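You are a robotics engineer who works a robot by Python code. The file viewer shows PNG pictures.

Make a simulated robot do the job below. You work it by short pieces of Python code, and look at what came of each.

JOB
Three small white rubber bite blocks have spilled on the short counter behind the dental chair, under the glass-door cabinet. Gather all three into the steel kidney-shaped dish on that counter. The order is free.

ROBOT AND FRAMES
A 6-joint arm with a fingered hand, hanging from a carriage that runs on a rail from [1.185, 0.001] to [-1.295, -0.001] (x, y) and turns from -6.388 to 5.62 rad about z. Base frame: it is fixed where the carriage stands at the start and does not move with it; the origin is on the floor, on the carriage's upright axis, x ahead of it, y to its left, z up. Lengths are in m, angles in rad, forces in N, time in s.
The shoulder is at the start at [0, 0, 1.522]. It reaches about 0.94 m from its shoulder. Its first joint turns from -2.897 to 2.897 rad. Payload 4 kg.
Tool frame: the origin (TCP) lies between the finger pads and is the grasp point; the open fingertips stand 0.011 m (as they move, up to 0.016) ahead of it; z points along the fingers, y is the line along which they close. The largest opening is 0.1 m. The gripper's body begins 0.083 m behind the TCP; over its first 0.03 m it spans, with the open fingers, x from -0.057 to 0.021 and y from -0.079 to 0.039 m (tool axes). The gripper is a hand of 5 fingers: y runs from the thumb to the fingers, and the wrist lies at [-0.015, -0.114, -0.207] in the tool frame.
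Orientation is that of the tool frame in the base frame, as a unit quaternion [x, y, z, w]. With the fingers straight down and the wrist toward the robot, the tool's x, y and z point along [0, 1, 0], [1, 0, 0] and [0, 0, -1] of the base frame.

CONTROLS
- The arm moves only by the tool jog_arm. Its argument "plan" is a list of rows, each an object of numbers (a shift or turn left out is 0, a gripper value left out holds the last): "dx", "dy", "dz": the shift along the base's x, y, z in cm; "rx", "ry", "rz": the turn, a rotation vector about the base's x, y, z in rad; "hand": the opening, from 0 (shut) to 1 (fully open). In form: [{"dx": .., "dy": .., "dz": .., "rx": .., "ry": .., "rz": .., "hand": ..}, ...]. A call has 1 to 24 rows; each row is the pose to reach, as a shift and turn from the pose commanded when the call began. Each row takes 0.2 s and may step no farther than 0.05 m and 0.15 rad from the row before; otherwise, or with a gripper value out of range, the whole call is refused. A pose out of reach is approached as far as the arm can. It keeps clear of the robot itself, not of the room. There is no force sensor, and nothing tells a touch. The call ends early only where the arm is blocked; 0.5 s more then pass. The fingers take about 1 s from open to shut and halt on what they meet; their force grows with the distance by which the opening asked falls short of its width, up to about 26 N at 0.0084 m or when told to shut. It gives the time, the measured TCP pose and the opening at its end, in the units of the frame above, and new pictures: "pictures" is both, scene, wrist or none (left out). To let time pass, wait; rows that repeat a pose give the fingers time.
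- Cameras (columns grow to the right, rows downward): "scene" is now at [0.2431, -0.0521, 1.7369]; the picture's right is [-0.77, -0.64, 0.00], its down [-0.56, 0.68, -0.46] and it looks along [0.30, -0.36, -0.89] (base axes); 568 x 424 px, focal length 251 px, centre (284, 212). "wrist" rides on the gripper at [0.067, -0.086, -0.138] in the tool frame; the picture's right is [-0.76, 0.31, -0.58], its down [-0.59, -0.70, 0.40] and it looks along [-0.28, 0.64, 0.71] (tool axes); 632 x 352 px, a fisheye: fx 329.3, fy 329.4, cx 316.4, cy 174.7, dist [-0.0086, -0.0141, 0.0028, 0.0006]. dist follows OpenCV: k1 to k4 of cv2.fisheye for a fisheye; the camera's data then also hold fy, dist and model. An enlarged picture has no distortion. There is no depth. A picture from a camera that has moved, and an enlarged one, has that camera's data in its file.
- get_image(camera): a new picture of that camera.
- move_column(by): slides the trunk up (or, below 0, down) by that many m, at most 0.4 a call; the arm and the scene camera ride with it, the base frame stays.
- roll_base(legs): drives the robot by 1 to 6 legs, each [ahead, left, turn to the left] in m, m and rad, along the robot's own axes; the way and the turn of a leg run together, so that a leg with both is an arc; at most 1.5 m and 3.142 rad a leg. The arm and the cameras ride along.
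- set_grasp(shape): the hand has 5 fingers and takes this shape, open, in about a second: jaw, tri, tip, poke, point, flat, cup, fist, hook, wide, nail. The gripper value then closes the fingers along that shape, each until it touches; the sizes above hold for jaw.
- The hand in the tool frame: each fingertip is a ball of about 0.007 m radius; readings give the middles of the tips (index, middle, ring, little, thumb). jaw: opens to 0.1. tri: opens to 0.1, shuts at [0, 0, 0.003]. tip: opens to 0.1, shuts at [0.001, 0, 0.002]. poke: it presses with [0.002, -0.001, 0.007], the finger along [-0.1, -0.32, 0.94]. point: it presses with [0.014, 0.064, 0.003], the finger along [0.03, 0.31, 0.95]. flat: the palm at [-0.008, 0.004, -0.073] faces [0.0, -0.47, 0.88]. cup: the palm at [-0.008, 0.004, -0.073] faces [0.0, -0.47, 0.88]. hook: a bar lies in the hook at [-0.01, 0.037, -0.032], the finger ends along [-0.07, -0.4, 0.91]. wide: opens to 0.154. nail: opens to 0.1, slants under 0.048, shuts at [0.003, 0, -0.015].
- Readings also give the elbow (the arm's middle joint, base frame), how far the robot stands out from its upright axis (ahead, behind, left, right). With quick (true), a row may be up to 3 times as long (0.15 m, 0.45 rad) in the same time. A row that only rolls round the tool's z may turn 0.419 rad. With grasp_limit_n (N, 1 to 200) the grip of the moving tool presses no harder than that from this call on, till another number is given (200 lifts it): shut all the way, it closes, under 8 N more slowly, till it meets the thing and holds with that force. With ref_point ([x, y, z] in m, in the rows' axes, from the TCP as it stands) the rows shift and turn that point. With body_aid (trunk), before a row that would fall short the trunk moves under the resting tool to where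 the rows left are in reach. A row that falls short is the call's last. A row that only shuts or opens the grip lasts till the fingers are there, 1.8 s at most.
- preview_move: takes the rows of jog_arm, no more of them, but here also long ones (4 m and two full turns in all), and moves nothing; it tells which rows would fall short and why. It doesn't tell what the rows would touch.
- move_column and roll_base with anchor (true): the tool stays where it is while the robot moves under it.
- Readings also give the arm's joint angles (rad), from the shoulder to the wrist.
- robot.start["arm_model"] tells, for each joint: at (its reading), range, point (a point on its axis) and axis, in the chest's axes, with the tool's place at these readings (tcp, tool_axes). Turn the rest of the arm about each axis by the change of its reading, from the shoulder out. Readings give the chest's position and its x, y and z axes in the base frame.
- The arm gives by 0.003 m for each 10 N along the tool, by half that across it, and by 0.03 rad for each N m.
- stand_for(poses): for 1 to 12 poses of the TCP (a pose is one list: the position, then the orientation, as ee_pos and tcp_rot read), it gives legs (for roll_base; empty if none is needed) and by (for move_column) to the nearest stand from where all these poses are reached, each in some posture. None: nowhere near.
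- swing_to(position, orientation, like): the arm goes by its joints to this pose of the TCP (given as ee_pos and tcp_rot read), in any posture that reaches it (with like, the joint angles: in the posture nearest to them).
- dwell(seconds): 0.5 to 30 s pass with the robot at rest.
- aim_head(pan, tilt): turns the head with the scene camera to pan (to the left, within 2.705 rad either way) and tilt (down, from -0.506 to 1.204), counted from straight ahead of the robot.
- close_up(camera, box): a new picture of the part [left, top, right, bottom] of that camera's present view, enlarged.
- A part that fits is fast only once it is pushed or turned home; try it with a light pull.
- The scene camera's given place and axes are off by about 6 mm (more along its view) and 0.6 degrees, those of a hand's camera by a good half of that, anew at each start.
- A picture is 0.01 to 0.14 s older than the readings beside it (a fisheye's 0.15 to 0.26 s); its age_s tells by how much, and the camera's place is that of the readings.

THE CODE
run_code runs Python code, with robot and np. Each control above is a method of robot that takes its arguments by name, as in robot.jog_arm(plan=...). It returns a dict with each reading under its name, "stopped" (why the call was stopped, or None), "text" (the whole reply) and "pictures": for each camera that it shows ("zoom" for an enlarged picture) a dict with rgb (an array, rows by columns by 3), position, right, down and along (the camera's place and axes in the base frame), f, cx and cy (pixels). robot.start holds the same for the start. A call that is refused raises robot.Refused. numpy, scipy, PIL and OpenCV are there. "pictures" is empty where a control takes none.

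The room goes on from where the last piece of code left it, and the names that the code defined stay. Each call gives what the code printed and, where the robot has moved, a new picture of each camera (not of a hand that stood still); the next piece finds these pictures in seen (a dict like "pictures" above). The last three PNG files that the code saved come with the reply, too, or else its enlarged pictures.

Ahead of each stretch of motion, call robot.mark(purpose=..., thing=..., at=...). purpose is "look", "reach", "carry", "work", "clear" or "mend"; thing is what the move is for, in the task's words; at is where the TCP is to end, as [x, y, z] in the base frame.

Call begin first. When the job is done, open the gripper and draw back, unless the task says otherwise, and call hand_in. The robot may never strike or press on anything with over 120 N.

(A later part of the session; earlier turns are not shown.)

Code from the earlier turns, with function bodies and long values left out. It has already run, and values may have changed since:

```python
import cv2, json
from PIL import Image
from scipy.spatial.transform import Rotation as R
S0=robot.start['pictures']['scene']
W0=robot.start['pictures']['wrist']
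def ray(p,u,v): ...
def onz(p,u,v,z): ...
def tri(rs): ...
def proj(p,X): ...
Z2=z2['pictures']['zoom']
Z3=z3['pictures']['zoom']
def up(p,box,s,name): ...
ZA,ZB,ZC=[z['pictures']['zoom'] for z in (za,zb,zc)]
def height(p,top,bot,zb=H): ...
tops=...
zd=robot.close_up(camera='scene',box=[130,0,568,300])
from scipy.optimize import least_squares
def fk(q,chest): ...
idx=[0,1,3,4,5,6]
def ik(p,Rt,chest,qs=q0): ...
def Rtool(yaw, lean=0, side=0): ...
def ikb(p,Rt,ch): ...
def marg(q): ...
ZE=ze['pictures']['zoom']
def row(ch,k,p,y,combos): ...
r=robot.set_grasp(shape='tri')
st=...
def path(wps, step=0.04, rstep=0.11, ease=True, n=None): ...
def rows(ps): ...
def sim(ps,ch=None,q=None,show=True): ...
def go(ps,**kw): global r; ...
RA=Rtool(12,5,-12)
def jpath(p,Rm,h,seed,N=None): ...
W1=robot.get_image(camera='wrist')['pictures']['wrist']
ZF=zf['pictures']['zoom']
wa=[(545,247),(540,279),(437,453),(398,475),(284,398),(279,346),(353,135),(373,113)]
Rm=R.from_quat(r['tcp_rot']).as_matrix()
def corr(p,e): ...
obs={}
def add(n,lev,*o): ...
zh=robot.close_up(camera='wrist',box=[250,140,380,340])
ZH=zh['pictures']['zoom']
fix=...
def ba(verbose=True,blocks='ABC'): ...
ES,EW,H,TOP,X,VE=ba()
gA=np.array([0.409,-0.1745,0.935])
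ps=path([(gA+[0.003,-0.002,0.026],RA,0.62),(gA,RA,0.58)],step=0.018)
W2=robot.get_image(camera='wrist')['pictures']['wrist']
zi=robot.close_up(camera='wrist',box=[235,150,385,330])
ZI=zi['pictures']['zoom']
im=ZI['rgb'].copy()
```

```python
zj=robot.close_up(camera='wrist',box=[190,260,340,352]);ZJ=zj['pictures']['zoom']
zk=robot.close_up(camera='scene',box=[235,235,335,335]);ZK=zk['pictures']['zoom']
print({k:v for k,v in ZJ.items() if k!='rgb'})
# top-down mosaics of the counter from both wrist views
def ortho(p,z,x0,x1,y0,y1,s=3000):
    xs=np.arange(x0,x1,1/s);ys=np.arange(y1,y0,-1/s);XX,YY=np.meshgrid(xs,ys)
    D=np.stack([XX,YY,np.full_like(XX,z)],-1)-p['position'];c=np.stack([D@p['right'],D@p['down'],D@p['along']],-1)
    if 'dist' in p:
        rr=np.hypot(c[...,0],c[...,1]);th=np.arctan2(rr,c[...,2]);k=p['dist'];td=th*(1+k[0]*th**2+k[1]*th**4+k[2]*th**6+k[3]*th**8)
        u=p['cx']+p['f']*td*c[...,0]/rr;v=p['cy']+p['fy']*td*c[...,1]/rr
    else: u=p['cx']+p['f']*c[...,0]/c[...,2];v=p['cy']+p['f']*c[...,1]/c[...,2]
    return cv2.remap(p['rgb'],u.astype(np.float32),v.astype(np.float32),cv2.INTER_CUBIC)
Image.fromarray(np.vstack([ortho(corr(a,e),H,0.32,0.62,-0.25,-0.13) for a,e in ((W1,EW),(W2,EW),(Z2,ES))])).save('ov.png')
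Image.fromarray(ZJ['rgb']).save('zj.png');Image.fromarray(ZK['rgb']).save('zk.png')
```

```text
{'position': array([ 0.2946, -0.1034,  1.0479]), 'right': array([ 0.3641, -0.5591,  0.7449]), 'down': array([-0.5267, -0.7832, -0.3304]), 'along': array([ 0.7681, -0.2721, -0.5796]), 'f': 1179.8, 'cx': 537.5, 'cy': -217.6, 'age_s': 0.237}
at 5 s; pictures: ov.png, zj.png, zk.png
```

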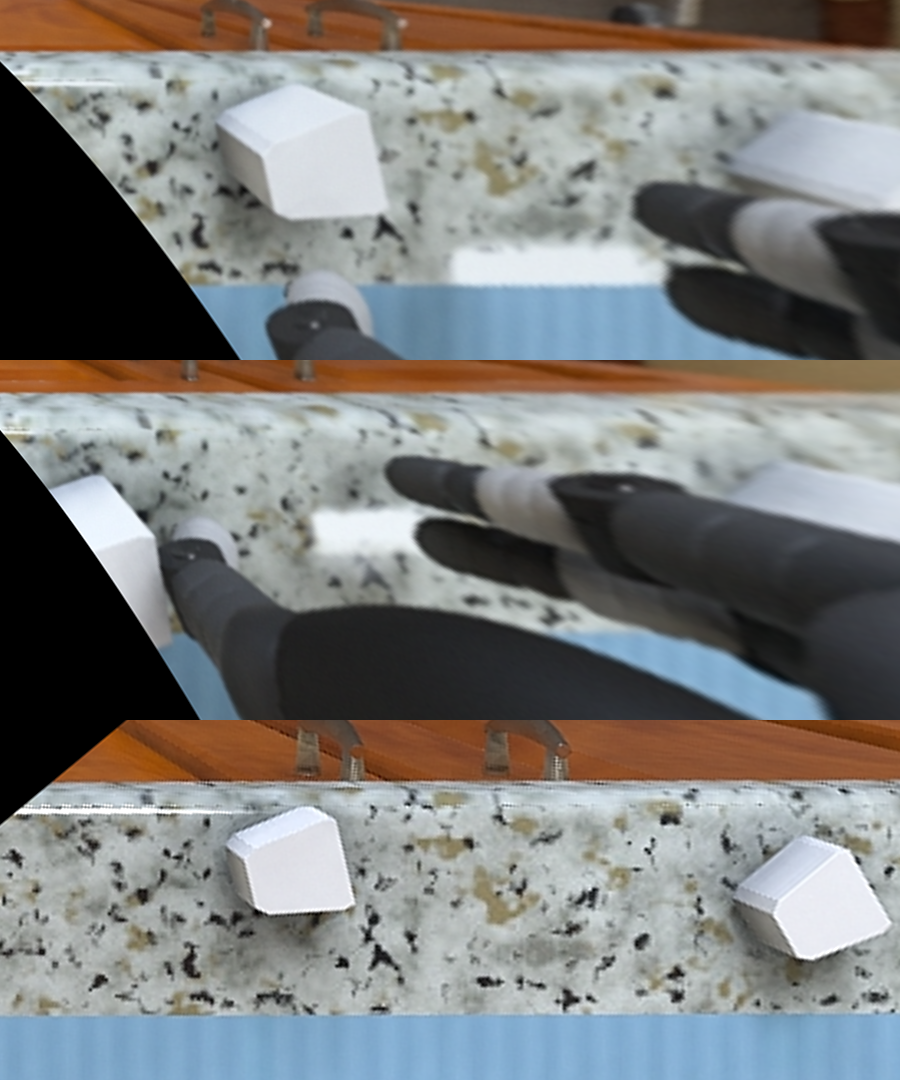

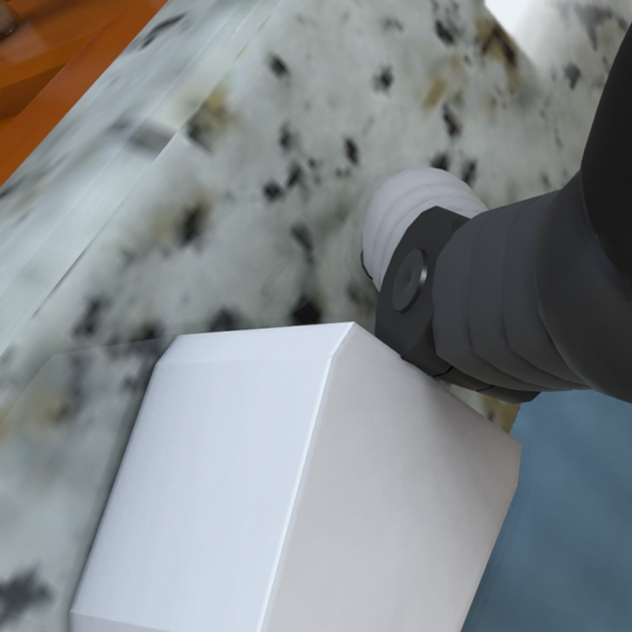

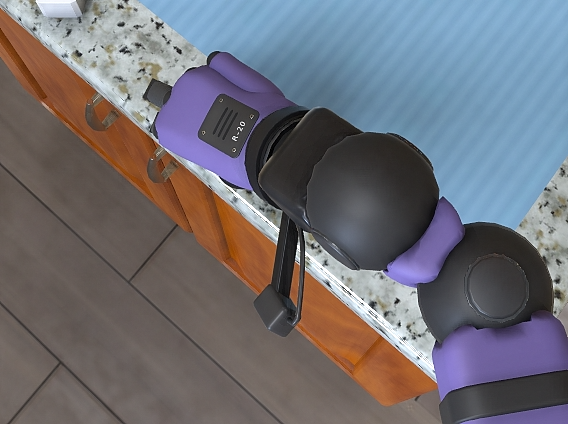

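```python
zl=robot.close_up(camera='wrist',box=[120,150,330,352]);ZL=zl['pictures']['zoom']
def matches(pa,pb,z,box,s=3000,win=36,srch=30,stride=28,thr=0.72,ea=None,eb=None):
    ca,cb=corr(pa,ea),corr(pb,eb);x0,x1,y0,y1=box
    A=ortho(ca,z,*box,s=s);B=ortho(cb,z,*box,s=s)
    ga,gb=[cv2.GaussianBlur(cv2.cvtColor(i,cv2.COLOR_RGB2GRAY).astype(np.float32),(0,0),2.0) for i in (A,B)]
    out=[]
    for v in range(win+srch,A.shape[0]-win-srch,stride):
        for u in range(win+srch,A.shape[1]-win-srch,stride):
            t=ga[v-win:v+win+1,u-win:u+win+1];rgb=A[v-win:v+win+1,u-win:u+win+1].astype(int)
            if t.std()<8 or (t<25).mean()>0.02 or (t>235).mean()>.02 or (np.abs(rgb[...,2]-rgb[...,0])>50).mean()>0.08 or (rgb[...,2]-rgb[...,1]>4).mean()>0.15: continue
            m=cv2.matchTemplate(gb[v-win-srch:v+win+srch+1,u-win-srch:u+win+srch+1],t,cv2.TM_CCOEFF_NORMED)
            _,mx,_,(i,j)=cv2.minMaxLoc(m)
            if mx<thr or i in(0,2*srch) or j in(0,2*srch): continue
            Pa=np.array([x0+u/s,y1-v/s,z]);Pb=Pa+[(i-srch)/s,-(j-srch)/s,0]
            out.append((Pa,Pb,proj(ca,Pa),proj(cb,Pb),mx))
    return out
box=(0.31,0.58,-0.25,-0.135)
M1=matches(W1,Z2,H,box,ea=EW,eb=ES,win=28);M2=matches(W2,Z2,H,box,ea=EW,eb=ES,win=28)
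for M in (M1,M2):
    print(len(M))
    for m in M: print(np.round(m[0][:2],3),np.round((m[1]-m[0])[:2]*1000,1),round(m[4],2))
```

```text
73
[ 0.451 -0.154] [ 0. -2.] 0.91
[ 0.348 -0.164] [-3.7 -2.3] 0.89
[ 0.357 -0.164] [-3.7 -2.3] 0.97
[ 0.367 -0.164] [-3.  -2.3] 0.92
[ 0.376 -0.164] [-3.  -2.3] 0.82
[ 0.385 -0.164] [-3.  -2.3] 0.79
[ 0.451 -0.164] [-0.7 -2. ] 0.84
[ 0.46  -0.164] [-0.7 -2. ] 0.95
[ 0.469 -0.164] [-0.3 -2. ] 0.98
[ 0.479 -0.164] [ 0. -2.] 0.97
[ 0.488 -0.164] [ 0. -2.] 0.97
[ 0.497 -0.164] [ 0.3 -2. ] 0.98
[ 0.507 -0.164] [ 0.7 -2. ] 0.98
[ 0.516 -0.164] [ 0.7 -1.7] 0.98
[ 0.525 -0.164] [ 1. -2.] 0.96
[ 0.535 -0.164] [ 1.3 -2. ] 0.95
[ 0.544 -0.164] [ 1.7 -2. ] 0.95
[ 0.553 -0.164] [ 2. -2.] 0.94
[ 0.357 -0.173] [-3.3 -2.3] 0.93
[ 0.367 -0.173] [-3.3 -2.3] 0.99
[ 0.376 -0.173] [-3.  -2.3] 0.98
[ 0.385 -0.173] [-3.  -2.3] 0.8
[ 0.46  -0.173] [-1.  -2.3] 0.96
[ 0.469 -0.173] [-0.3 -2.3] 0.98
[ 0.479 -0.173] [-0.3 -2.3] 0.99
[ 0.488 -0.173] [ 0.  -2.3] 0.96
[ 0.497 -0.173] [ 0.3 -2.3] 0.98
[ 0.507 -0.173] [ 0.7 -2. ] 0.98
[ 0.516 -0.173] [ 0.7 -2.3] 0.97
[ 0.525 -0.173] [ 1. -2.] 0.94
[ 0.535 -0.173] [ 1.3 -2. ] 0.9
[ 0.544 -0.173] [ 1.3 -2.3] 0.9
[ 0.553 -0.173] [ 2.  -2.3] 0.95
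[ 0.367 -0.182] [-3.3 -2.7] 0.99
[ 0.376 -0.182] [-3.  -2.7] 0.99
[ 0.385 -0.182] [-2.7 -2.7] 0.79
[ 0.395 -0.182] [0. 1.] 0.79
[ 0.46  -0.182] [-0.7 -2.7] 0.95
[ 0.469 -0.182] [-0.7 -2.7] 0.96
[ 0.479 -0.182] [-0.3 -2.7] 0.98
[ 0.488 -0.182] [ 0.  -2.7] 0.96
[ 0.497 -0.182] [ 0.  -2.7] 0.97
[ 0.507 -0.182] [ 0.7 -2.7] 0.97
[ 0.516 -0.182] [ 0.7 -2.7] 0.97
[ 0.525 -0.182] [ 0.7 -2.3] 0.94
[ 0.553 -0.182] [ 1.7 -1.7] 0.78
[ 0.376 -0.192] [-3.  -2.7] 0.99
[ 0.385 -0.192] [-2.3 -3. ] 0.83
[ 0.395 -0.192] [-1.7 -2.7] 0.82
[ 0.404 -0.192] [-4.3  7.3] 0.85
[ 0.46  -0.192] [-1.  -2.7] 0.97
[ 0.469 -0.192] [-0.7 -2.7] 0.95
[ 0.479 -0.192] [-0.3 -2.7] 0.98
[ 0.488 -0.192] [ 0.  -2.7] 0.98
[ 0.497 -0.192] [ 0.  -2.7] 0.96
[ 0.507 -0.192] [ 0.7 -2.7] 0.96
[ 0.516 -0.192] [ 0.7 -2.7] 0.97
[ 0.385 -0.201] [-2.7 -3. ] 0.93
[ 0.395 -0.201] [-2.3 -2.7] 0.92
[ 0.404 -0.201] [-3.   6.3] 0.73
[ 0.46  -0.201] [-1. -3.] 0.97
[ 0.469 -0.201] [-1. -3.] 0.87
[ 0.479 -0.201] [-0.3 -3. ] 0.95
[ 0.488 -0.201] [-0.3 -3. ] 0.96
[ 0.497 -0.201] [ 0. -3.] 0.95
[ 0.507 -0.201] [ 0.3 -3. ] 0.94
[ 0.516 -0.201] [ 0.7 -3. ] 0.94
[ 0.385 -0.21 ] [-2.7 -3.3] 0.79
[ 0.395 -0.21 ] [-2.7 -3.3] 0.93
[ 0.404 -0.21 ] [-2.7 -3.3] 0.94
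[ 0.441 -0.21 ] [-1.3 -3. ] 0.91
[ 0.451 -0.21 ] [-1.3 -3. ] 0.93
[ 0.46 -0.21] [-1.3 -3. ] 0.95
17
[ 0.385 -0.154] [ 0.7 -6. ] 0.75
[ 0.469 -0.154] [ 5.  -6.7] 0.73
[ 0.479 -0.154] [ 5.3 -6. ] 0.82
[ 0.488 -0.154] [ 5.7 -6. ] 0.87
[ 0.497 -0.154] [ 5.7 -6. ] 0.94
[ 0.507 -0.154] [ 5.7 -6. ] 0.93
[ 0.516 -0.154] [ 6.7 -6. ] 0.88
[ 0.525 -0.154] [ 7.7 -5.7] 0.86
[ 0.535 -0.154] [ 7.  -5.7] 0.73
[ 0.553 -0.154] [ 8.7 -5.7] 0.86
[ 0.357 -0.164] [-0.7 -6. ] 0.83
[ 0.367 -0.164] [-0.3 -6. ] 0.82
[ 0.376 -0.164] [ 0.3 -6.3] 0.78
[ 0.553 -0.164] [ 8.  -5.7] 0.73
[ 0.376 -0.173] [ 0.3 -6. ] 0.85
[ 0.525 -0.173] [-5.7  7.7] 0.74
[ 0.553 -0.21 ] [9.  3.3] 0.78
at 5 s; pictures: 031_zoom.png
```

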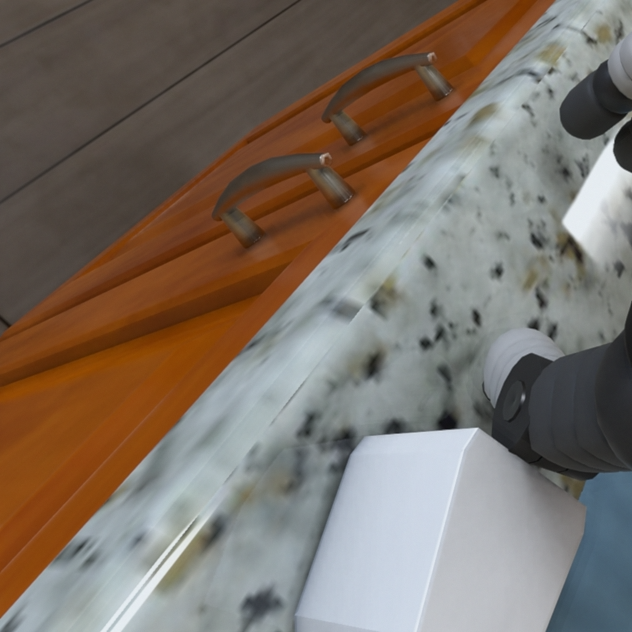

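```python
g1=[m for m in M1 if m[4]>0.95];g2=[m for m in M2 if m[4]>0.77 and (m[1]-m[0])[1]<-0.004]
for i,m in enumerate(g1[::4]): add('g1_%d'%i,'bot',('s',Z2,*m[3]),('w',W1,*m[2]))
for i,m in enumerate(g2): add('g2_%d'%i,'bot',('s',Z2,*m[3]),('w',W2,*m[2]))
add('N7','top',('w',ZJ,353,322));add('N6','top',('w',ZJ,332,357));add('N0','top',('w',ZJ,521,445));add('N1','top',('w',ZJ,519,485))
add('N7b','bot',('w',ZJ,178,336));add('N6b','bot',('w',ZJ,156,364));add('N5b','bot',('w',ZJ,71,613))
ES,EW,H,TOP,X,VE=ba()
for n in X:
    if n[0]=='N' or n[0]=='A': print(n,X[n])
Rm=R.from_quat(r['tcp_rot']).as_matrix()
print(np.array([np.array(r['ee_pos'])+Rm@np.array(t) for t in r['fingertips']]))
```

```text
rms 0.7259596121826392 scene [ 0.0077  0.0056  0.0004 -0.0091 -0.0073 -0.0007] wrist [ 0.0012 -0.0013  0.0044 -0.0058  0.0011  0.0009] H,top [0.911  0.9422]
[[ 0.0005  0.0003  0.     -0.0017 -0.0013 -0.0001]
 [-0.0005 -0.0016  0.0016 -0.0013 -0.0028 -0.0004]
 [-0.0004  0.0002 -0.0004 -0.0008 -0.0004  0.0013]
 [ 0.0011  0.0012 -0.0008 -0.0011  0.0038 -0.0004]]
sd [0.0026 0.0024] [0.0026 0.0017 0.0024]
A mid [ 0.4122 -0.1748  0.9421] len 0.0316828474477036 yaw 12.569464571596 wide 0.027720256350944945
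B mid [ 0.5832 -0.1863  0.9422] len 0.03151727571251792 yaw 29.07441648405342 wide 0.026977220935084766
C mid [ 0.7013 -0.2009  0.9421] len 0.03174009053910414 yaw 0.5880837392628387 wide 0.027311622448336344
A0 [ 0.4307 -0.1849  0.9422]
A1 [ 0.4273 -0.1867  0.9421]
A2 [ 0.4032 -0.1882  0.9421]
A3 [ 0.3984 -0.1859  0.9421]
A4 [ 0.3951 -0.1705  0.9422]
A5 [ 0.3982 -0.1668  0.9422]
A6 [ 0.421  -0.1577  0.9421]
A7 [ 0.4247 -0.1578  0.9421]
A4b [ 0.3949 -0.1706  0.9109]
A5b [ 0.398  -0.1668  0.9109]
A3b [ 0.3981 -0.1861  0.911 ]
N7 [ 0.3563 -0.1739  0.9422]
N6 [ 0.3522 -0.1736  0.9422]
N0 [ 0.3614 -0.2026  0.9422]
N1 [ 0.3579 -0.2045  0.9422]
N7b [ 0.3563 -0.1737  0.9109]
N6b [ 0.3522 -0.1734  0.9109]
N5b [ 0.3291 -0.181   0.911 ]
[[ 0.4406 -0.1611  0.9324]
 [ 0.4456 -0.1765  0.9366]
 [ 0.3906 -0.1931  0.978 ]
 [ 0.3918 -0.2008  0.9873]
 [ 0.3721 -0.1837  0.9296]]
at 5 s; pictures: none, as the robot has not moved
```

```python
gA=np.array([0.3425,-0.190,0.933]);RA=Rtool(10,5,-12)
robot.mark(purpose='mend',thing='nearest bite block, which has shifted',at=gA.tolist())
ps=path([(st['p']+[0.002,0,0.03],st['R'],0.6),(np.array([0.385,-0.181,0.982]),Rtool(11,5,-12),0.63),(gA+[0,0,0.042],RA,0.65)],step=0.022)
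sim(ps);sim([(gA,RA,0.6)]);pv=robot.preview_move(plan=rows(ps+[(gA,RA,0.6)]))['text'];print(pv)
if pv.startswith('every'):
    go(ps)
    zm=robot.close_up(camera='wrist',box=[190,190,350,340]);ZM=zm['pictures']['zoom']
```

```text
[ 0.411 -0.174  0.949] 0.59 e0.000 [ 0.73 -0.07  1.74 -0.78 -0.89 -0.2 ] elb [ 0.01 -0.01  1.15] [ 0.2  -0.18  1.14] [ 0.28 -0.17  1.14]
[ 0.411 -0.175  0.965] 0.6 e0.000 [ 0.74 -0.06  1.78 -0.83 -0.92 -0.14] elb [ 0.01 -0.01  1.15] [ 0.2  -0.18  1.15] [ 0.28 -0.17  1.16]
[ 0.394 -0.179  0.98 ] 0.62 e0.000 [ 0.8  -0.07  1.85 -0.95 -0.95 -0.06] elb [ 0.01 -0.01  1.15] [ 0.18 -0.19  1.17] [ 0.26 -0.18  1.17]
[ 0.372 -0.184  0.982] 0.64 e0.000 [ 0.88 -0.1   1.89 -1.03 -0.94 -0.03] elb [-0.    0.    1.15] [ 0.16 -0.19  1.17] [ 0.24 -0.18  1.18]
[ 0.355 -0.187  0.979] 0.65 e0.000 [ 0.94 -0.13  1.91 -1.08 -0.93 -0.03] elb [-0.01  0.01  1.15] [ 0.14 -0.19  1.17] [ 0.22 -0.18  1.17]
[ 0.342 -0.19   0.975] 0.65 e0.000 [ 0.98 -0.15  1.92 -1.11 -0.92 -0.05] elb [-0.01  0.01  1.15] [ 0.13 -0.2   1.16] [ 0.21 -0.18  1.17]
[ 0.342 -0.19   0.933] 0.6 e0.000 [ 0.95 -0.17  1.79 -0.93 -0.84 -0.25] elb [-0.02  0.02  1.15] [ 0.13 -0.18  1.13] [ 0.21 -0.18  1.13]
every row is in reach
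fingertips at the last pose, as now bent (base frame): [[0.376, -0.176, 0.931], [0.38, -0.193, 0.934], [0.324, -0.208, 0.977], [0.326, -0.216, 0.986], [0.306, -0.197, 0.927]]
clock: 7.1
ee_pos: [0.3429, -0.1907, 0.9749]
tcp_rot: [0.64, 0.76, -0.031, 0.108]
gripper_width: 0.0654
shape: tri
fingertips: [[0.0087, 0.0386, 0.0038], [-0.0088, 0.0396, 0.0033], [-0.0228, -0.0167, -0.0407], [-0.0329, -0.0148, -0.048], [0.0005, -0.04, 0.0029]]
joint angles: [0.988, -0.141, 0.0, 1.908, -1.122, -0.913, -0.045]
elbow: [-0.0069, 0.0109, 1.1506]
joints allow a turn about the tool's z of: [1.396, -0.175]
trunk travel left (down, up): [-0.475, 0.125]
robot x, y, heading: [0.0027, -0.0008, -0.003]
stands out: [0.407, 0.098, 0.098, 0.246]
chest position: [0.0005, -0.0002, 1.5235]
chest axes: [[1.0, 0.0, 0.0], [0.0, 1.0, 0.0], [0.0, 0.0, 1.0]]
head pan, tilt: [-0.88, 1.089]
err [ 0.0004 -0.0007 -0.0001] [ 0.0039 -0.0034  0.0062]
at 7 s; pictures: scene, wrist, 034_zoom.png
```

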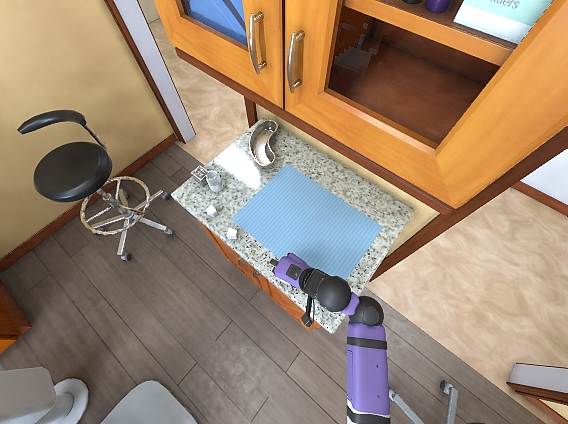

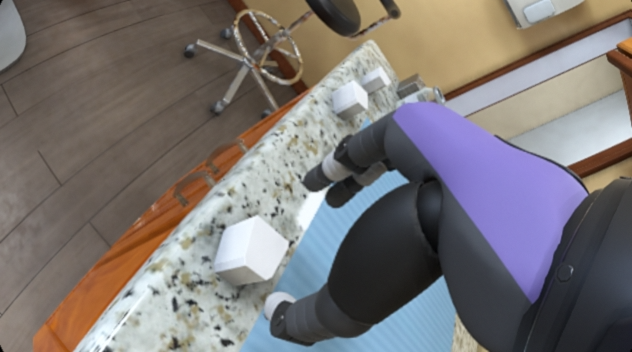

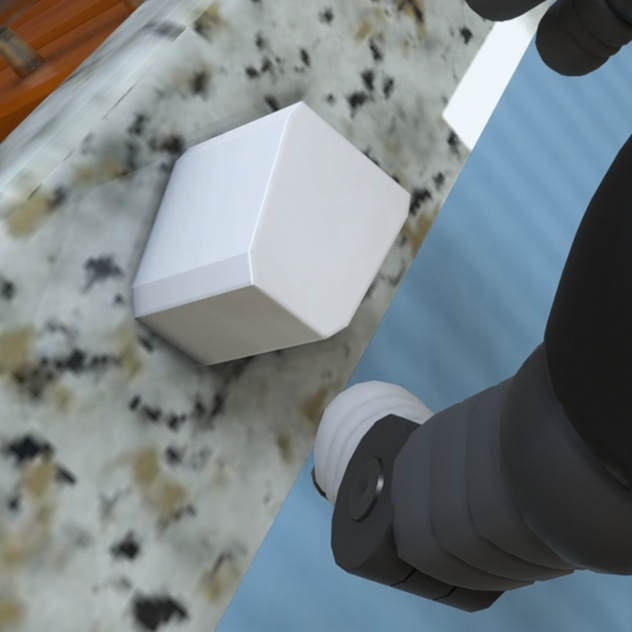

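```python
W3=seen['wrist']
wn=[(411,194),(409,216),(348,326),(324,338),(253,284),(249,251),(290,116),(302,101)]
def blk(p,pts,e):
    P=np.array([onz(corr(p,e),*b,TOP) for b in pts]);w=(P[0]+P[7])/2;nn=(P[3]+P[4])/2;d=w-nn
    print(P[:,:2]);print('mid',(w+nn)/2,'len',np.linalg.norm(d),'yaw',np.degrees(np.arctan2(d[1],d[0])),'wide',np.linalg.norm(P[0]-P[7]));return P
PN=blk(ZM,wn,EW)
print(onz(corr(ZM,EW),135,318,H),onz(corr(ZM,EW),208,365,H))
zn=robot.close_up(camera='wrist',box=[315,55,405,130]);ZN=zn['pictures']['zoom']
```

```text
[[ 0.3604 -0.1993]
 [ 0.3568 -0.2012]
 [ 0.3325 -0.2014]
 [ 0.3278 -0.1987]
 [ 0.3251 -0.1832]
 [ 0.3285 -0.1795]
 [ 0.3513 -0.1716]
 [ 0.3553 -0.1717]]
mid [ 0.3422 -0.1882  0.9422] len 0.03187004840700484 yaw 9.797250787669883 wide 0.02799872205844894
[ 0.3242 -0.1831  0.911 ] [ 0.3275 -0.1991  0.911 ]
at 7 s; pictures: 036_zoom.png
```

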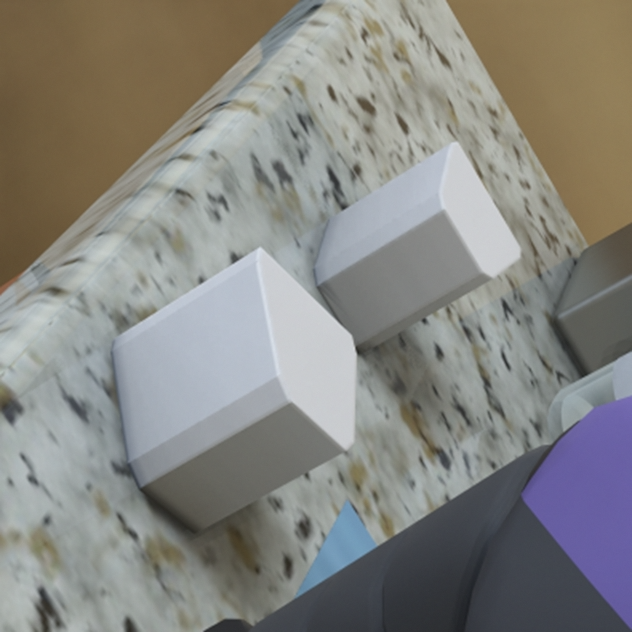

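```python
gA=np.array([0.342,-0.188,0.932])
robot.mark(purpose='reach',thing='nearest bite block',at=gA.tolist())
go(path([(gA,RA,0.58)],step=0.018))
zi=robot.close_up(camera='wrist',box=[235,150,385,330]);ZI=zi['pictures']['zoom']
im=ZI['rgb'].copy()
for P in PN:
    u=proj(corr(ZI,EW),P);cv2.circle(im,(int(u[0]+.5),int(u[1]+.5)),3,(255,0,0),1)
Image.fromarray(im).save('ov.png')
```

```text
clock: 8.1
ee_pos: [0.3428, -0.1874, 0.933]
tcp_rot: [0.64, 0.76, -0.033, 0.108]
gripper_width: 0.0583
shape: tri
fingertips: [[0.0076, 0.0353, 0.0042], [-0.0093, 0.035, 0.0045], [-0.0233, -0.0173, -0.0409], [-0.033, -0.0166, -0.0488], [0.0, -0.034, 0.0027]]
joint angles: [0.956, -0.175, 0.0, 1.787, -0.932, -0.836, -0.251]
elbow: [-0.0159, 0.0242, 1.1514]
joints allow a turn about the tool's z of: [1.571, -0.349]
trunk travel left (down, up): [-0.475, 0.125]
robot x, y, heading: [0.0027, -0.0008, -0.003]
stands out: [0.404, 0.099, 0.099, 0.232]
chest position: [0.0005, -0.0002, 1.5235]
chest axes: [[1.0, 0.0, 0.0], [0.0, 1.0, 0.0], [0.0, 0.0, 1.0]]
head pan, tilt: [-0.88, 1.089]
err [0.0008 0.0006 0.001 ] [ 0.0009 -0.0008  0.0058]
at 8 s; pictures: scene, wrist, ov.png
```

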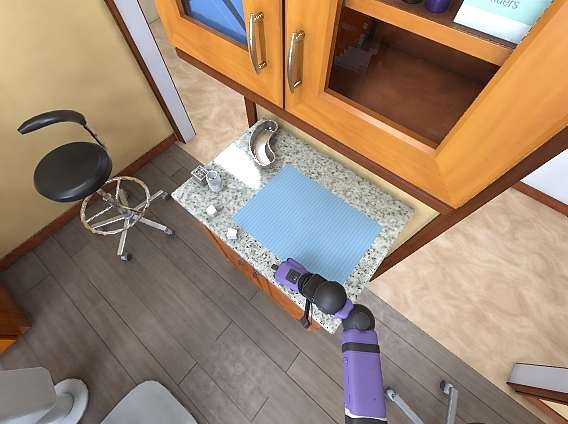

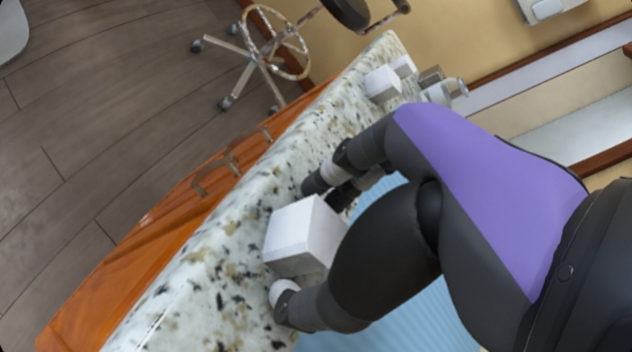

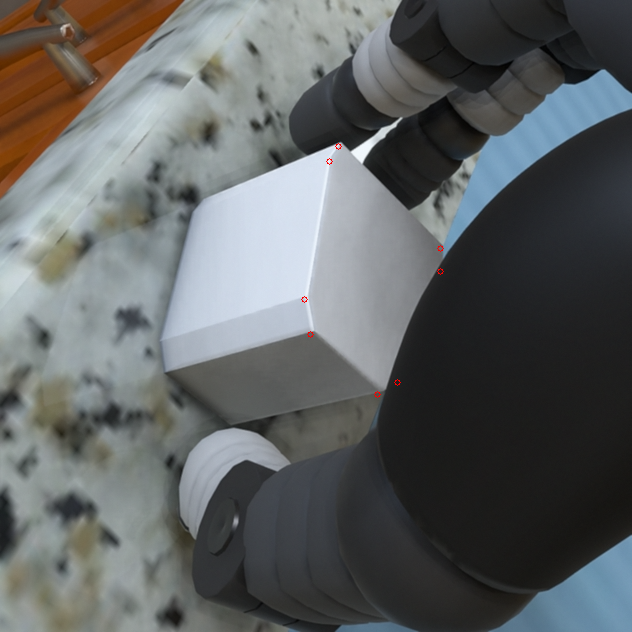

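```python
go([(st['p'],st['R'],0.0)],grasp_limit_n=10)
zi=robot.close_up(camera='wrist',box=[235,150,385,330]);ZI=zi['pictures']['zoom']
im=ZI['rgb'].copy()
for P in PN:
    u=proj(corr(ZI,EW),P);cv2.circle(im,(int(u[0]+.5),int(u[1]+.5)),3,(255,0,0),1)
Image.fromarray(im).save('ov.png')
```

```text
clock: 10.5
ee_pos: [0.3428, -0.1874, 0.9332]
tcp_rot: [0.64, 0.76, -0.033, 0.108]
gripper_width: 0.0261
shape: tri
fingertips: [[0.0075, 0.0188, 0.004], [-0.0085, 0.0177, 0.0041], [-0.0234, -0.0182, -0.0485], [-0.0311, -0.0178, -0.0566], [0.0009, -0.0245, 0.0026]]
joint angles: [0.956, -0.175, 0.0, 1.789, -0.932, -0.838, -0.251]
elbow: [-0.0159, 0.0242, 1.1514]
joints allow a turn about the tool's z of: [1.571, -0.349]
trunk travel left (down, up): [-0.475, 0.125]
robot x, y, heading: [0.0027, -0.0008, -0.003]
stands out: [0.393, 0.099, 0.099, 0.232]
chest position: [0.0005, -0.0002, 1.5235]
chest axes: [[1.0, 0.0, 0.0], [0.0, 1.0, 0.0], [0.0, 0.0, 1.0]]
head pan, tilt: [-0.88, 1.089]
err [0.0008 0.0006 0.0012] [ 0.0009 -0.0008  0.0058]
at 10 s; pictures: scene, wrist, ov.png
```

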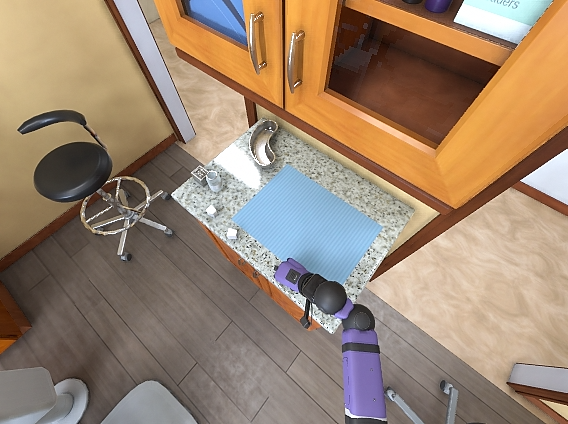

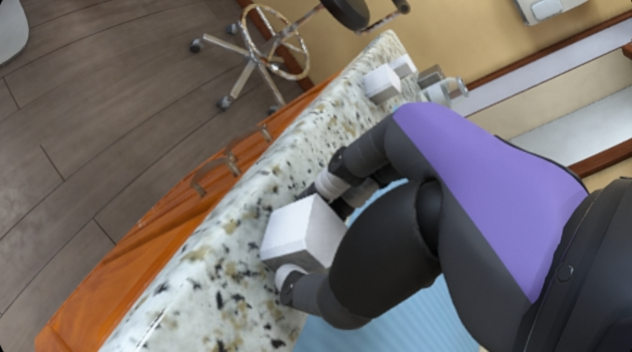

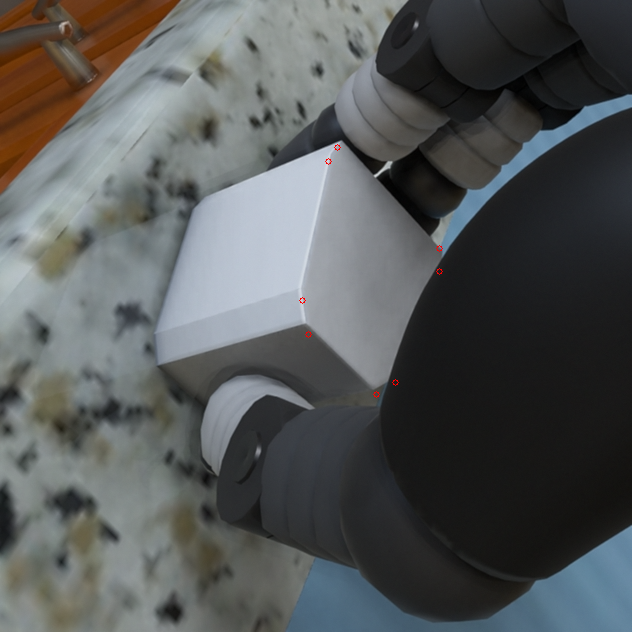

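```python
holdA=dict(p=np.array(r['ee_pos']),R=R.from_quat(r['tcp_rot']).as_matrix())
rimpx=[(330,78),(362,86),(376,112),(360,140),(336,168),(329,200),(340,235),(361,265),(355,297),(315,317),(280,310),(245,265),(228,210),(238,160),(270,110),(300,86)]
c3=corr(Z3,ES);rim=np.array([onz(c3,*q,H+0.044) for q in rimpx]);print(rim[:,:2])
cs=corr(S0,ES);ZD=zd['pictures']['zoom'];cd=corr(ZD,ES)
for q in [(171,195),(332,333),(415,210),(259,119)]: print(onz(cs,*q,H))
for zz in (1.30,1.33,1.36): print(zz,onz(cd,60,70,zz),onz(cd,410,281,zz),onz(cd,422,270,zz+0.03))
ce=corr(ZE,ES);print('jar',onz(ce,368,320,H),onz(ce,437,270,H),onz(ce,320,290,H),[onz(ce,327,163,zz) for zz in (0.98,0.99,1.0)])
def ikb(p,Rt,ch):
    best=None
    az=-np.arctan2(p[1]-ch[1],p[0]-ch[0])
    for s in ([az+.3,.3,0,1.3,-.6,-1.,0],[az,.0,0,1.6,.5,-1.,-0.3],[az,.6,0,.8,0,-.8,0]):
        q,e=ik(np.array(p),Rt,ch,s)
        if best is None or e<best[1]:best=(q,e)
        if e<1e-4: break
    return best
def rep(ch,k,p,Rt,dzs=(0,0.06)):
    s=k
    for dz in dzs:
        q,e=ikb(np.array(p)+[0,0,dz],Rt,ch);pts=fk(q,ch)[2]
        s+=' | e%.3f m%.2f %s elb%s w%s'%(e,marg(q),np.round(q[idx],2),np.round(pts[3][1:],2),np.round(pts[4][1:],2))
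    print(s)
for bx,dz in [(0.40,0),(0.44,0),(0.40,-0.04),(0.44,-0.04)]:
    ch=np.array([bx,0,1.522+dz]);print('--',bx,dz)
    rep(ch,'B',[0.583,-0.186,0.932],Rtool(-61,5,0));rep(ch,'B-8',[0.583,-0.186,0.932],Rtool(-61,5,-8));rep(ch,'C',[0.70,-0.201,0.932],Rtool(0,5,-18))
    rep(ch,'D3',[0.80,-0.585,0.936],Rtool(-62,8,-10))
```

```text
[[ 0.8286 -0.6558]
 [ 0.8027 -0.6655]
 [ 0.7754 -0.651 ]
 [ 0.7656 -0.6201]
 [ 0.7609 -0.5861]
 [ 0.7436 -0.5583]
 [ 0.7143 -0.5377]
 [ 0.6833 -0.526 ]
 [ 0.6672 -0.5006]
 [ 0.6777 -0.4683]
 [ 0.7016 -0.4567]
 [ 0.75   -0.471 ]
 [ 0.7965 -0.5017]
 [ 0.8255 -0.5437]
 [ 0.8422 -0.5988]
 [ 0.8414 -0.6337]]
[ 0.8873 -0.1531  0.911 ]
[ 0.1413 -0.1553  0.911 ]
[ 0.1409 -0.6874  0.911 ]
[ 0.8991 -0.6652  0.911 ]
1.3 [ 0.9437 -0.4161  1.3   ] [ 0.1325 -0.4123  1.3   ] [ 0.1338 -0.4145  1.33  ]
1.33 [ 0.8946 -0.391   1.33  ] [ 0.1396 -0.3875  1.33  ] [ 0.1412 -0.3877  1.36  ]
1.36 [ 0.8456 -0.3659  1.36  ] [ 0.1466 -0.3627  1.36  ] [ 0.1487 -0.3608  1.39  ]
jar [ 0.7677 -0.2742  0.911 ] [ 0.7636 -0.3083  0.911 ] [ 0.793  -0.2716  0.911 ] [array([ 0.7864, -0.2939,  0.98  ]), array([ 0.7791, -0.2907,  0.99  ]), array([ 0.7717, -0.2875,  1.    ])]
-- 0.4 0
B | e0.000 m0.49 [ 0.2  -0.61  2.08  0.79 -0.77  0.1 ] elb[0.04 1.2 ] w[-0.01  1.13] | e0.000 m0.29 [ 0.07 -0.59  2.28  1.11 -0.89 -0.15] elb[0.01 1.19] w[-0.01  1.18]
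B-8 | e0.000 m0.20 [-0.08 -0.5   2.03  1.26 -0.81 -0.14] elb[-0.01  1.18] w[0.01 1.13] | e0.006 m0.00 [-0.07 -0.49  2.24  1.47 -0.87 -0.45] elb[-0.01  1.18] w[0.01 1.19]
C | e0.000 m0.64 [ 0.92 -0.35  1.92 -0.56 -0.78 -0.45] elb[0.07 1.16] w[-0.12  1.12] | e0.000 m0.46 [ 0.97 -0.34  2.11 -0.76 -0.93 -0.26] elb[0.07 1.16] w[-0.14  1.17]
D3 | e0.000 m0.39 [ 0.86  0.77  0.42  0.32 -0.41 -0.08] elb[-0.22  1.28] w[-0.38  1.15] | e0.000 m0.81 [ 0.85  0.64  0.85  0.39 -0.7  -0.2 ] elb[-0.19  1.25] w[-0.38  1.19]
-- 0.44 0
B | e0.000 m0.44 [ 0.51 -0.71  2.12  0.48 -0.7   0.11] elb[0.1  1.22] w[-0.01  1.14] | e0.000 m0.25 [ 0.31 -0.73  2.32  0.77 -0.85 -0.02] elb[0.07 1.22] w[-0.01  1.19]
B-8 | e0.000 m0.25 [-0.11 -0.62  2.07  1.21 -0.79 -0.04] elb[-0.02  1.2 ] w[0.01 1.13] | e0.003 m0.00 [-0.12 -0.61  2.29  1.47 -0.85 -0.37] elb[-0.02  1.2 ] w[0.01 1.19]
C | e0.000 m0.61 [ 1.15 -0.41  1.96 -0.78 -0.77 -0.47] elb[0.1  1.17] w[-0.12  1.12] | e0.000 m0.42 [ 1.21 -0.39  2.15 -1.03 -0.9  -0.22] elb[0.1  1.16] w[-0.14  1.18]
D3 | e0.000 m0.70 [ 0.92  0.6   0.74  0.3  -0.55 -0.15] elb[-0.19  1.24] w[-0.38  1.14] | e0.000 m0.99 [ 0.91  0.54  1.02  0.36 -0.76 -0.24] elb[-0.18  1.22] w[-0.38  1.18]
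-- 0.4 -0.04
B | e0.000 m0.36 [ 0.12 -0.6   2.21  0.98 -0.86 -0.04] elb[0.02 1.16] w[-0.01  1.13] | e0.000 m0.02 [ 0.   -0.52  2.41  1.45 -0.94 -0.49] elb[0.   1.14] w[-0.    1.19]
B-8 | e0.000 m0.00 [-0.11 -0.48  2.17  1.47 -0.85 -0.38] elb[-0.01  1.14] w[0.01 1.13] | e0.018 m0.00 [ 0.   -0.5   2.38  1.47 -0.91 -0.58] elb[0.   1.14] w[-0.    1.18]
C | e0.000 m0.52 [ 0.95 -0.35  2.05 -0.68 -0.88 -0.34] elb[0.07 1.12] w[-0.13  1.11] | e0.000 m0.35 [ 1.03 -0.28  2.22 -1.03 -1.02 -0.01] elb[0.06 1.12] w[-0.15  1.17]
D3 | e0.000 m0.72 [ 0.86  0.66  0.75  0.37 -0.62 -0.16] elb[-0.19  1.21] w[-0.38  1.14] | e0.000 m0.96 [ 0.85  0.63  1.    0.45 -0.82 -0.28] elb[-0.19  1.2 ] w[-0.37  1.18]
-- 0.44 -0.04
B | e0.000 m0.31 [ 0.39 -0.73  2.25  0.64 -0.8   0.04] elb[0.08 1.18] w[-0.01  1.13] | e0.000 m0.11 [ 0.08 -0.7   2.45  1.19 -0.93 -0.26] elb[0.02 1.17] w[-0.    1.18]
B-8 | e0.000 m0.04 [-0.16 -0.61  2.22  1.42 -0.83 -0.26] elb[-0.03  1.16] w[0.01 1.13] | e0.013 m0.00 [-0.02 -0.61  2.44  1.47 -0.9  -0.53] elb[-0.    1.16] w[0.   1.18]
C | e0.000 m0.48 [ 1.19 -0.4   2.09 -0.93 -0.86 -0.32] elb[0.1  1.13] w[-0.13  1.12] | e0.000 m0.16 [ 1.26 -0.32  2.27 -1.31 -0.96  0.08] elb[0.08 1.12] w[-0.16  1.18]
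D3 | e0.000 m0.91 [ 0.92  0.55  0.94  0.34 -0.7  -0.21] elb[-0.18  1.19] w[-0.38  1.13] | e0.000 m1.05 [ 0.91  0.54  1.15  0.42 -0.88 -0.31] elb[-0.18  1.18] w[-0.37  1.18]
at 10 s; pictures: none, as the robot has not moved
```

```python
robot.mark(purpose='carry',thing='first bite block to the kidney dish',at=[0.80,-0.585,0.936])
ps=path([(st['p']+[0,0,0.03],st['R'],0),(np.array([0.35,-0.2,1.045]),Rtool(-15,5,-12),0)],step=0.03)
sim(ps);pv=robot.preview_move(plan=rows(ps))['text'];print(pv)
if pv.startswith('every'): go(ps)
```

```text
[ 0.342 -0.188  0.95 ] 0.0 e0.000 [ 0.96 -0.17  1.85 -0.99 -0.87 -0.18] elb [-0.01  0.02  1.15] [ 0.13 -0.19  1.14] [ 0.21 -0.18  1.15]
[ 0.342 -0.188  0.973] 0.0 e0.000 [ 0.97 -0.16  1.92 -1.08 -0.91 -0.07] elb [-0.01  0.02  1.15] [ 0.13 -0.19  1.16] [ 0.21 -0.18  1.17]
[ 0.343 -0.19   0.998] 0.0 e0.000 [ 0.96 -0.16  2.   -1.11 -0.97  0.06] elb [-0.01  0.02  1.15] [ 0.13 -0.19  1.18] [ 0.21 -0.18  1.19]
[ 0.346 -0.193  1.021] 0.0 e0.000 [ 0.89 -0.18  2.09 -0.97 -1.06  0.11] elb [-0.02  0.02  1.15] [ 0.14 -0.17  1.2 ] [ 0.21 -0.16  1.22]
[ 0.348 -0.197  1.036] 0.0 e0.000 [ 0.77 -0.21  2.15 -0.64 -1.14  0.02] elb [-0.03  0.03  1.15] [ 0.15 -0.14  1.21] [ 0.22 -0.15  1.23]
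[ 0.35  -0.2    1.045] 0.0 e0.000 [ 0.58 -0.23  2.18 -0.15 -1.19 -0.23] elb [-0.04  0.03  1.15] [ 0.16 -0.11  1.21] [ 0.23 -0.14  1.24]
every row is in reach
fingertips at the last pose, as now bent (base frame): [[0.37, -0.198, 1.041], [0.365, -0.213, 1.045], [0.324, -0.206, 1.095], [0.323, -0.212, 1.106], [0.327, -0.194, 1.04]]
clock: 12.3
ee_pos: [0.3503, -0.2006, 1.0459]
tcp_rot: [0.791, 0.601, -0.057, 0.094]
gripper_width: 0.0259
shape: tri
fingertips: [[0.0075, 0.0188, 0.004], [-0.0085, 0.0177, 0.0041], [-0.0232, -0.0207, -0.054], [-0.0322, -0.0177, -0.062], [0.0009, -0.0245, 0.0026]]
joint angles: [0.599, -0.229, 0.0, 2.183, -0.182, -1.197, -0.202]
elbow: [-0.0373, 0.0253, 1.1555]
joints allow a turn about the tool's z of: [0.0, 0.0]
trunk travel left (down, up): [-0.475, 0.125]
robot x, y, heading: [0.0027, -0.0008, -0.003]
stands out: [0.399, 0.12, 0.102, 0.247]
chest position: [0.0005, -0.0002, 1.5235]
chest axes: [[1.0, 0.0, 0.0], [0.0, 1.0, 0.0], [0.0, 0.0, 1.0]]
head pan, tilt: [-0.88, 1.089]
err [ 0.0003 -0.0006  0.0009] [ 0.0056  0.0056 -0.0009]
at 12 s; pictures: scene, wrist
```

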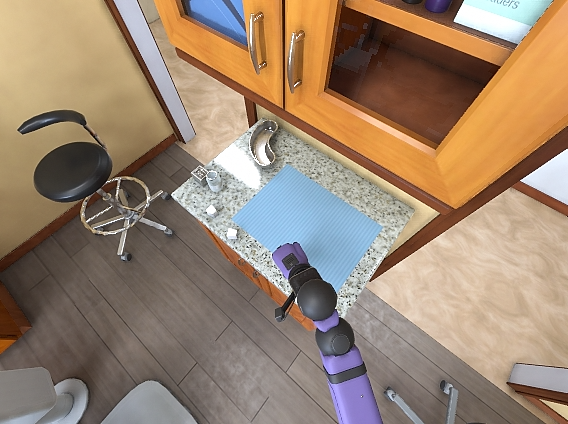

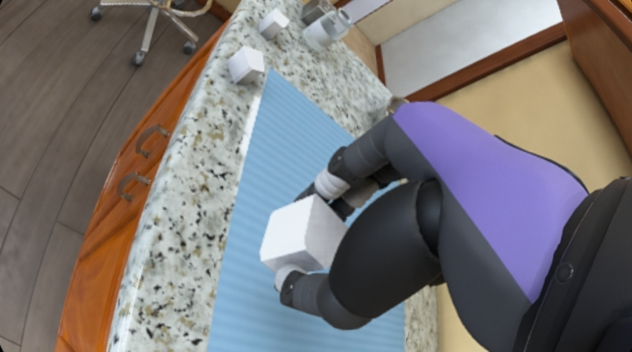

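```python
W4=seen['wrist']
zo=robot.close_up(camera='wrist',box=[215,0,365,100]);ZO=zo['pictures']['zoom']
pre=dict(r)
r=robot.roll_base(legs=[[0.42,0,0]]);print(r['text'])
S1=r['pictures']['scene'];print({k:v for k,v in S1.items() if k!='rgb'})
c=proj(corr(S1,ES),[0.76,-0.56,0.94]);print(c)
zp=robot.close_up(camera='scene',box=[int(c[0]-50),int(c[1]-42),int(c[0]+50),int(c[1]+42)]);ZP=zp['pictures']['zoom']
```

```text
clock: 15.0
ee_pos: [0.7692, -0.2005, 1.0449]
tcp_rot: [0.791, 0.601, -0.057, 0.096]
gripper_width: 0.0259
shape: tri
fingertips: [[0.0075, 0.0188, 0.004], [-0.0085, 0.0177, 0.0041], [-0.0232, -0.0207, -0.054], [-0.0322, -0.0177, -0.062], [0.0009, -0.0245, 0.0026]]
joint angles: [0.597, -0.23, 0.0, 2.183, -0.175, -1.196, -0.209]
elbow: [0.3791, 0.0254, 1.153]
trunk travel left (down, up): [-0.476, 0.124]
robot x, y, heading: [0.421, 0.0005, -0.003]
stands out: [0.399, 0.12, 0.102, 0.247]
chest position: [0.4179, 0.0001, 1.5226]
chest axes: [[1.0, 0.0, 0.0], [0.0, 1.0, 0.0], [0.0, 0.0, 1.0]]
head pan, tilt: [-0.88, 1.089]
{'position': array([ 0.662 , -0.0521,  1.7383]), 'right': array([-0.7706, -0.6374,  0.    ]), 'down': array([-0.5649,  0.683 , -0.4631]), 'along': array([ 0.2952, -0.3568, -0.8863]), 'f': 250.9, 'cx': 284.0, 'cy': 212.0, 'age_s': 0.107}
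[351.7873 199.2932]
at 15 s; pictures: scene, wrist, 046_zoom.png, 048_zoom.png
```

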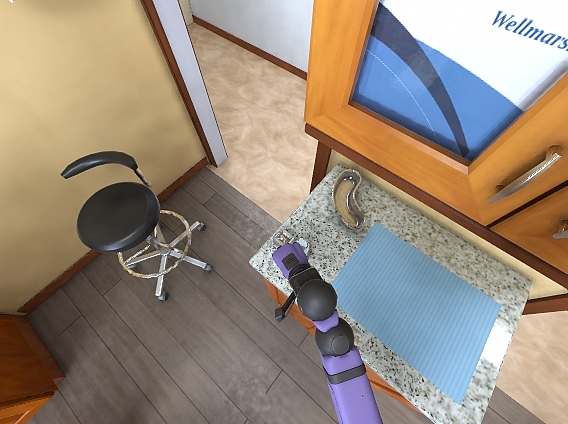

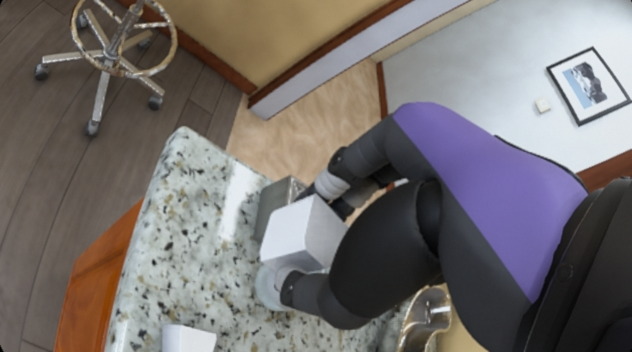

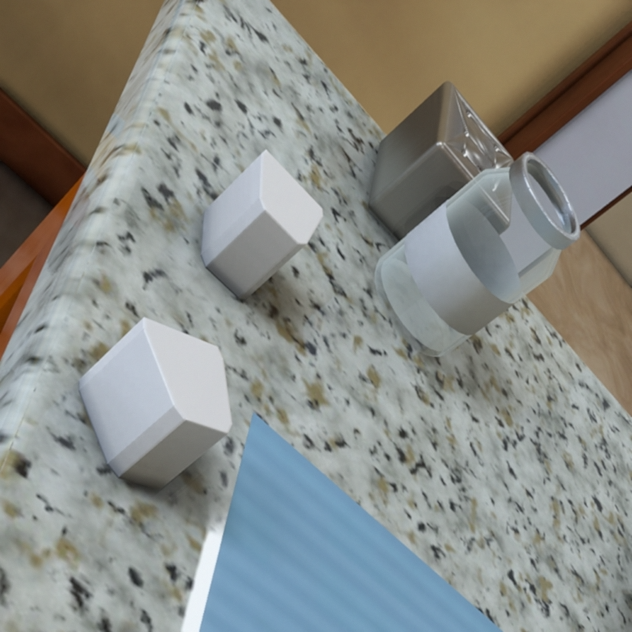

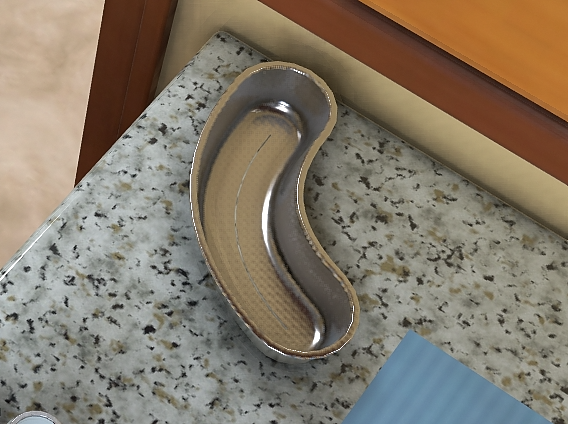

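```python
st['p']=np.array(st['p'])+np.array(r['ee_pos'])-np.array(pre['ee_pos']);st['q']=np.array(r['joint angles']);st['ch']=np.array(r['chest position']);print(st['p'])
W5=seen['wrist']
cp=corr(ZP,ES);c3=corr(Z3,ES);c1=corr(S1,ES)
print('mat far corner',tri([ray(cp,411,328),ray(c3,430,311)]))
print('counter corner',tri([ray(cp,222,30),ray(c3,305,63)]))
print('cab corner',tri([ray(c1,305,131),ray(cs,177,55)]),tri([ray(c1,305,122),ray(cs,175,46)]))
print('jar top',tri([ray(corr(ZO,EW),546,199),ray(corr(ZE,ES),327,163)]))
M3=matches(ZP,Z3,H,(0.60,0.88,-0.70,-0.40),ea=ES,eb=ES,s=2000,win=24,srch=20,stride=40,thr=0.8)
for m in M3: print(np.round(m[0][:2],3),np.round((m[1]-m[0])[:2]*1000,1),round(m[4],2))
bx=(0.64,0.88,-0.70,-0.43)
ims=[]
for zz in (0.95,0.958):
    a=ortho(cp,zz,*bx,s=2000);b=ortho(c3,zz,*bx,s=2000);ims.append(np.hstack([a,b,(a//2+b//2)]))
Image.fromarray(np.vstack(ims)).save('ov.png')
```

```text
[ 0.7689 -0.1999  1.044 ]
mat far corner (array([ 0.6447, -0.5613,  0.8982]), [0.0009, 0.0009])
counter corner (array([ 0.9035, -0.7019,  0.8949]), [0.0, 0.0])
cab corner (array([ 0.8725, -0.3812,  1.3411]), [0.0008, 0.0008]) (array([ 0.8786, -0.3877,  1.358 ]), [0.0003, 0.0003])
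jar top (array([ 0.7835, -0.2952,  0.9827]), [0.0023, 0.0023])
[ 0.682 -0.462] [-6.   0.5] 0.99
[ 0.702 -0.462] [-5.5  0. ] 0.98
[ 0.722 -0.462] [-6.   0.5] 0.92
[ 0.742 -0.462] [-5.   4.5] 0.86
[ 0.662 -0.482] [-6.   0.5] 0.99
[ 0.802 -0.482] [-6.  0.] 0.84
[ 0.822 -0.482] [-5.5  0.5] 0.86
[ 0.662 -0.502] [-6.   0.5] 0.99
[ 0.842 -0.502] [-5.5  0.5] 0.86
[ 0.662 -0.522] [-6.   0.5] 0.97
[ 0.682 -0.522] [-8.  3.] 0.91
[ 0.662 -0.542] [-6.   0.5] 1.0
[ 0.642 -0.562] [-6.   0.5] 1.0
[ 0.662 -0.562] [-6.   0.5] 1.0
[ 0.682 -0.562] [-6.   0.5] 0.96
[ 0.622 -0.582] [-6.   0.5] 1.0
[ 0.642 -0.582] [-6.   0.5] 0.99
[ 0.662 -0.582] [-6.   0.5] 1.0
[ 0.682 -0.582] [-6.   0.5] 0.99
[ 0.702 -0.582] [-5.5  0.5] 0.99
[ 0.722 -0.582] [-5.5  0.5] 0.91
[ 0.842 -0.582] [ 2.  -7.5] 0.85
[ 0.622 -0.602] [-6.   0.5] 1.0
[ 0.642 -0.602] [-6.   0.5] 0.99
[ 0.662 -0.602] [-6.   0.5] 1.0
[ 0.682 -0.602] [-6.   0.5] 0.99
[ 0.702 -0.602] [-5.5  0.5] 0.99
[ 0.722 -0.602] [-5.5  0.5] 0.99
[ 0.742 -0.602] [-5.5  0.5] 0.99
[ 0.842 -0.602] [ 0. -2.] 0.83
[ 0.622 -0.622] [-6.   0.5] 0.99
[ 0.642 -0.622] [-6.   0.5] 1.0
[ 0.662 -0.622] [-6.   0.5] 0.99
[ 0.682 -0.622] [-6.   0.5] 0.99
[ 0.702 -0.622] [-5.5  0.5] 1.0
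[ 0.722 -0.622] [-5.5  0.5] 0.99
[ 0.742 -0.622] [-5.5  0.5] 0.99
[ 0.842 -0.622] [-1.  4.] 0.94
[ 0.622 -0.642] [-6.   0.5] 0.99
[ 0.642 -0.642] [-6.   0.5] 1.0
[ 0.662 -0.642] [-6.   0.5] 1.0
[ 0.682 -0.642] [-6.   0.5] 0.99
[ 0.702 -0.642] [-5.5  0.5] 0.99
[ 0.722 -0.642] [-5.5  0.5] 0.99
[ 0.742 -0.642] [-5.5  0.5] 0.99
[ 0.762 -0.642] [-5.5  0.5] 0.98
[ 0.842 -0.642] [0. 4.] 0.87
[ 0.622 -0.662] [-6.   0.5] 0.99
[ 0.642 -0.662] [-6.   0.5] 0.99
[ 0.662 -0.662] [-6.   0.5] 0.99
[ 0.682 -0.662] [-5.5  0.5] 0.99
[ 0.702 -0.662] [-5.5  0.5] 0.99
[ 0.722 -0.662] [-5.5  0.5] 0.99
[ 0.742 -0.662] [-5.5  0.5] 0.99
[ 0.762 -0.662] [-5.5  0.5] 0.98
[ 0.822 -0.662] [4. 2.] 0.93
at 15 s; pictures: ov.png
```

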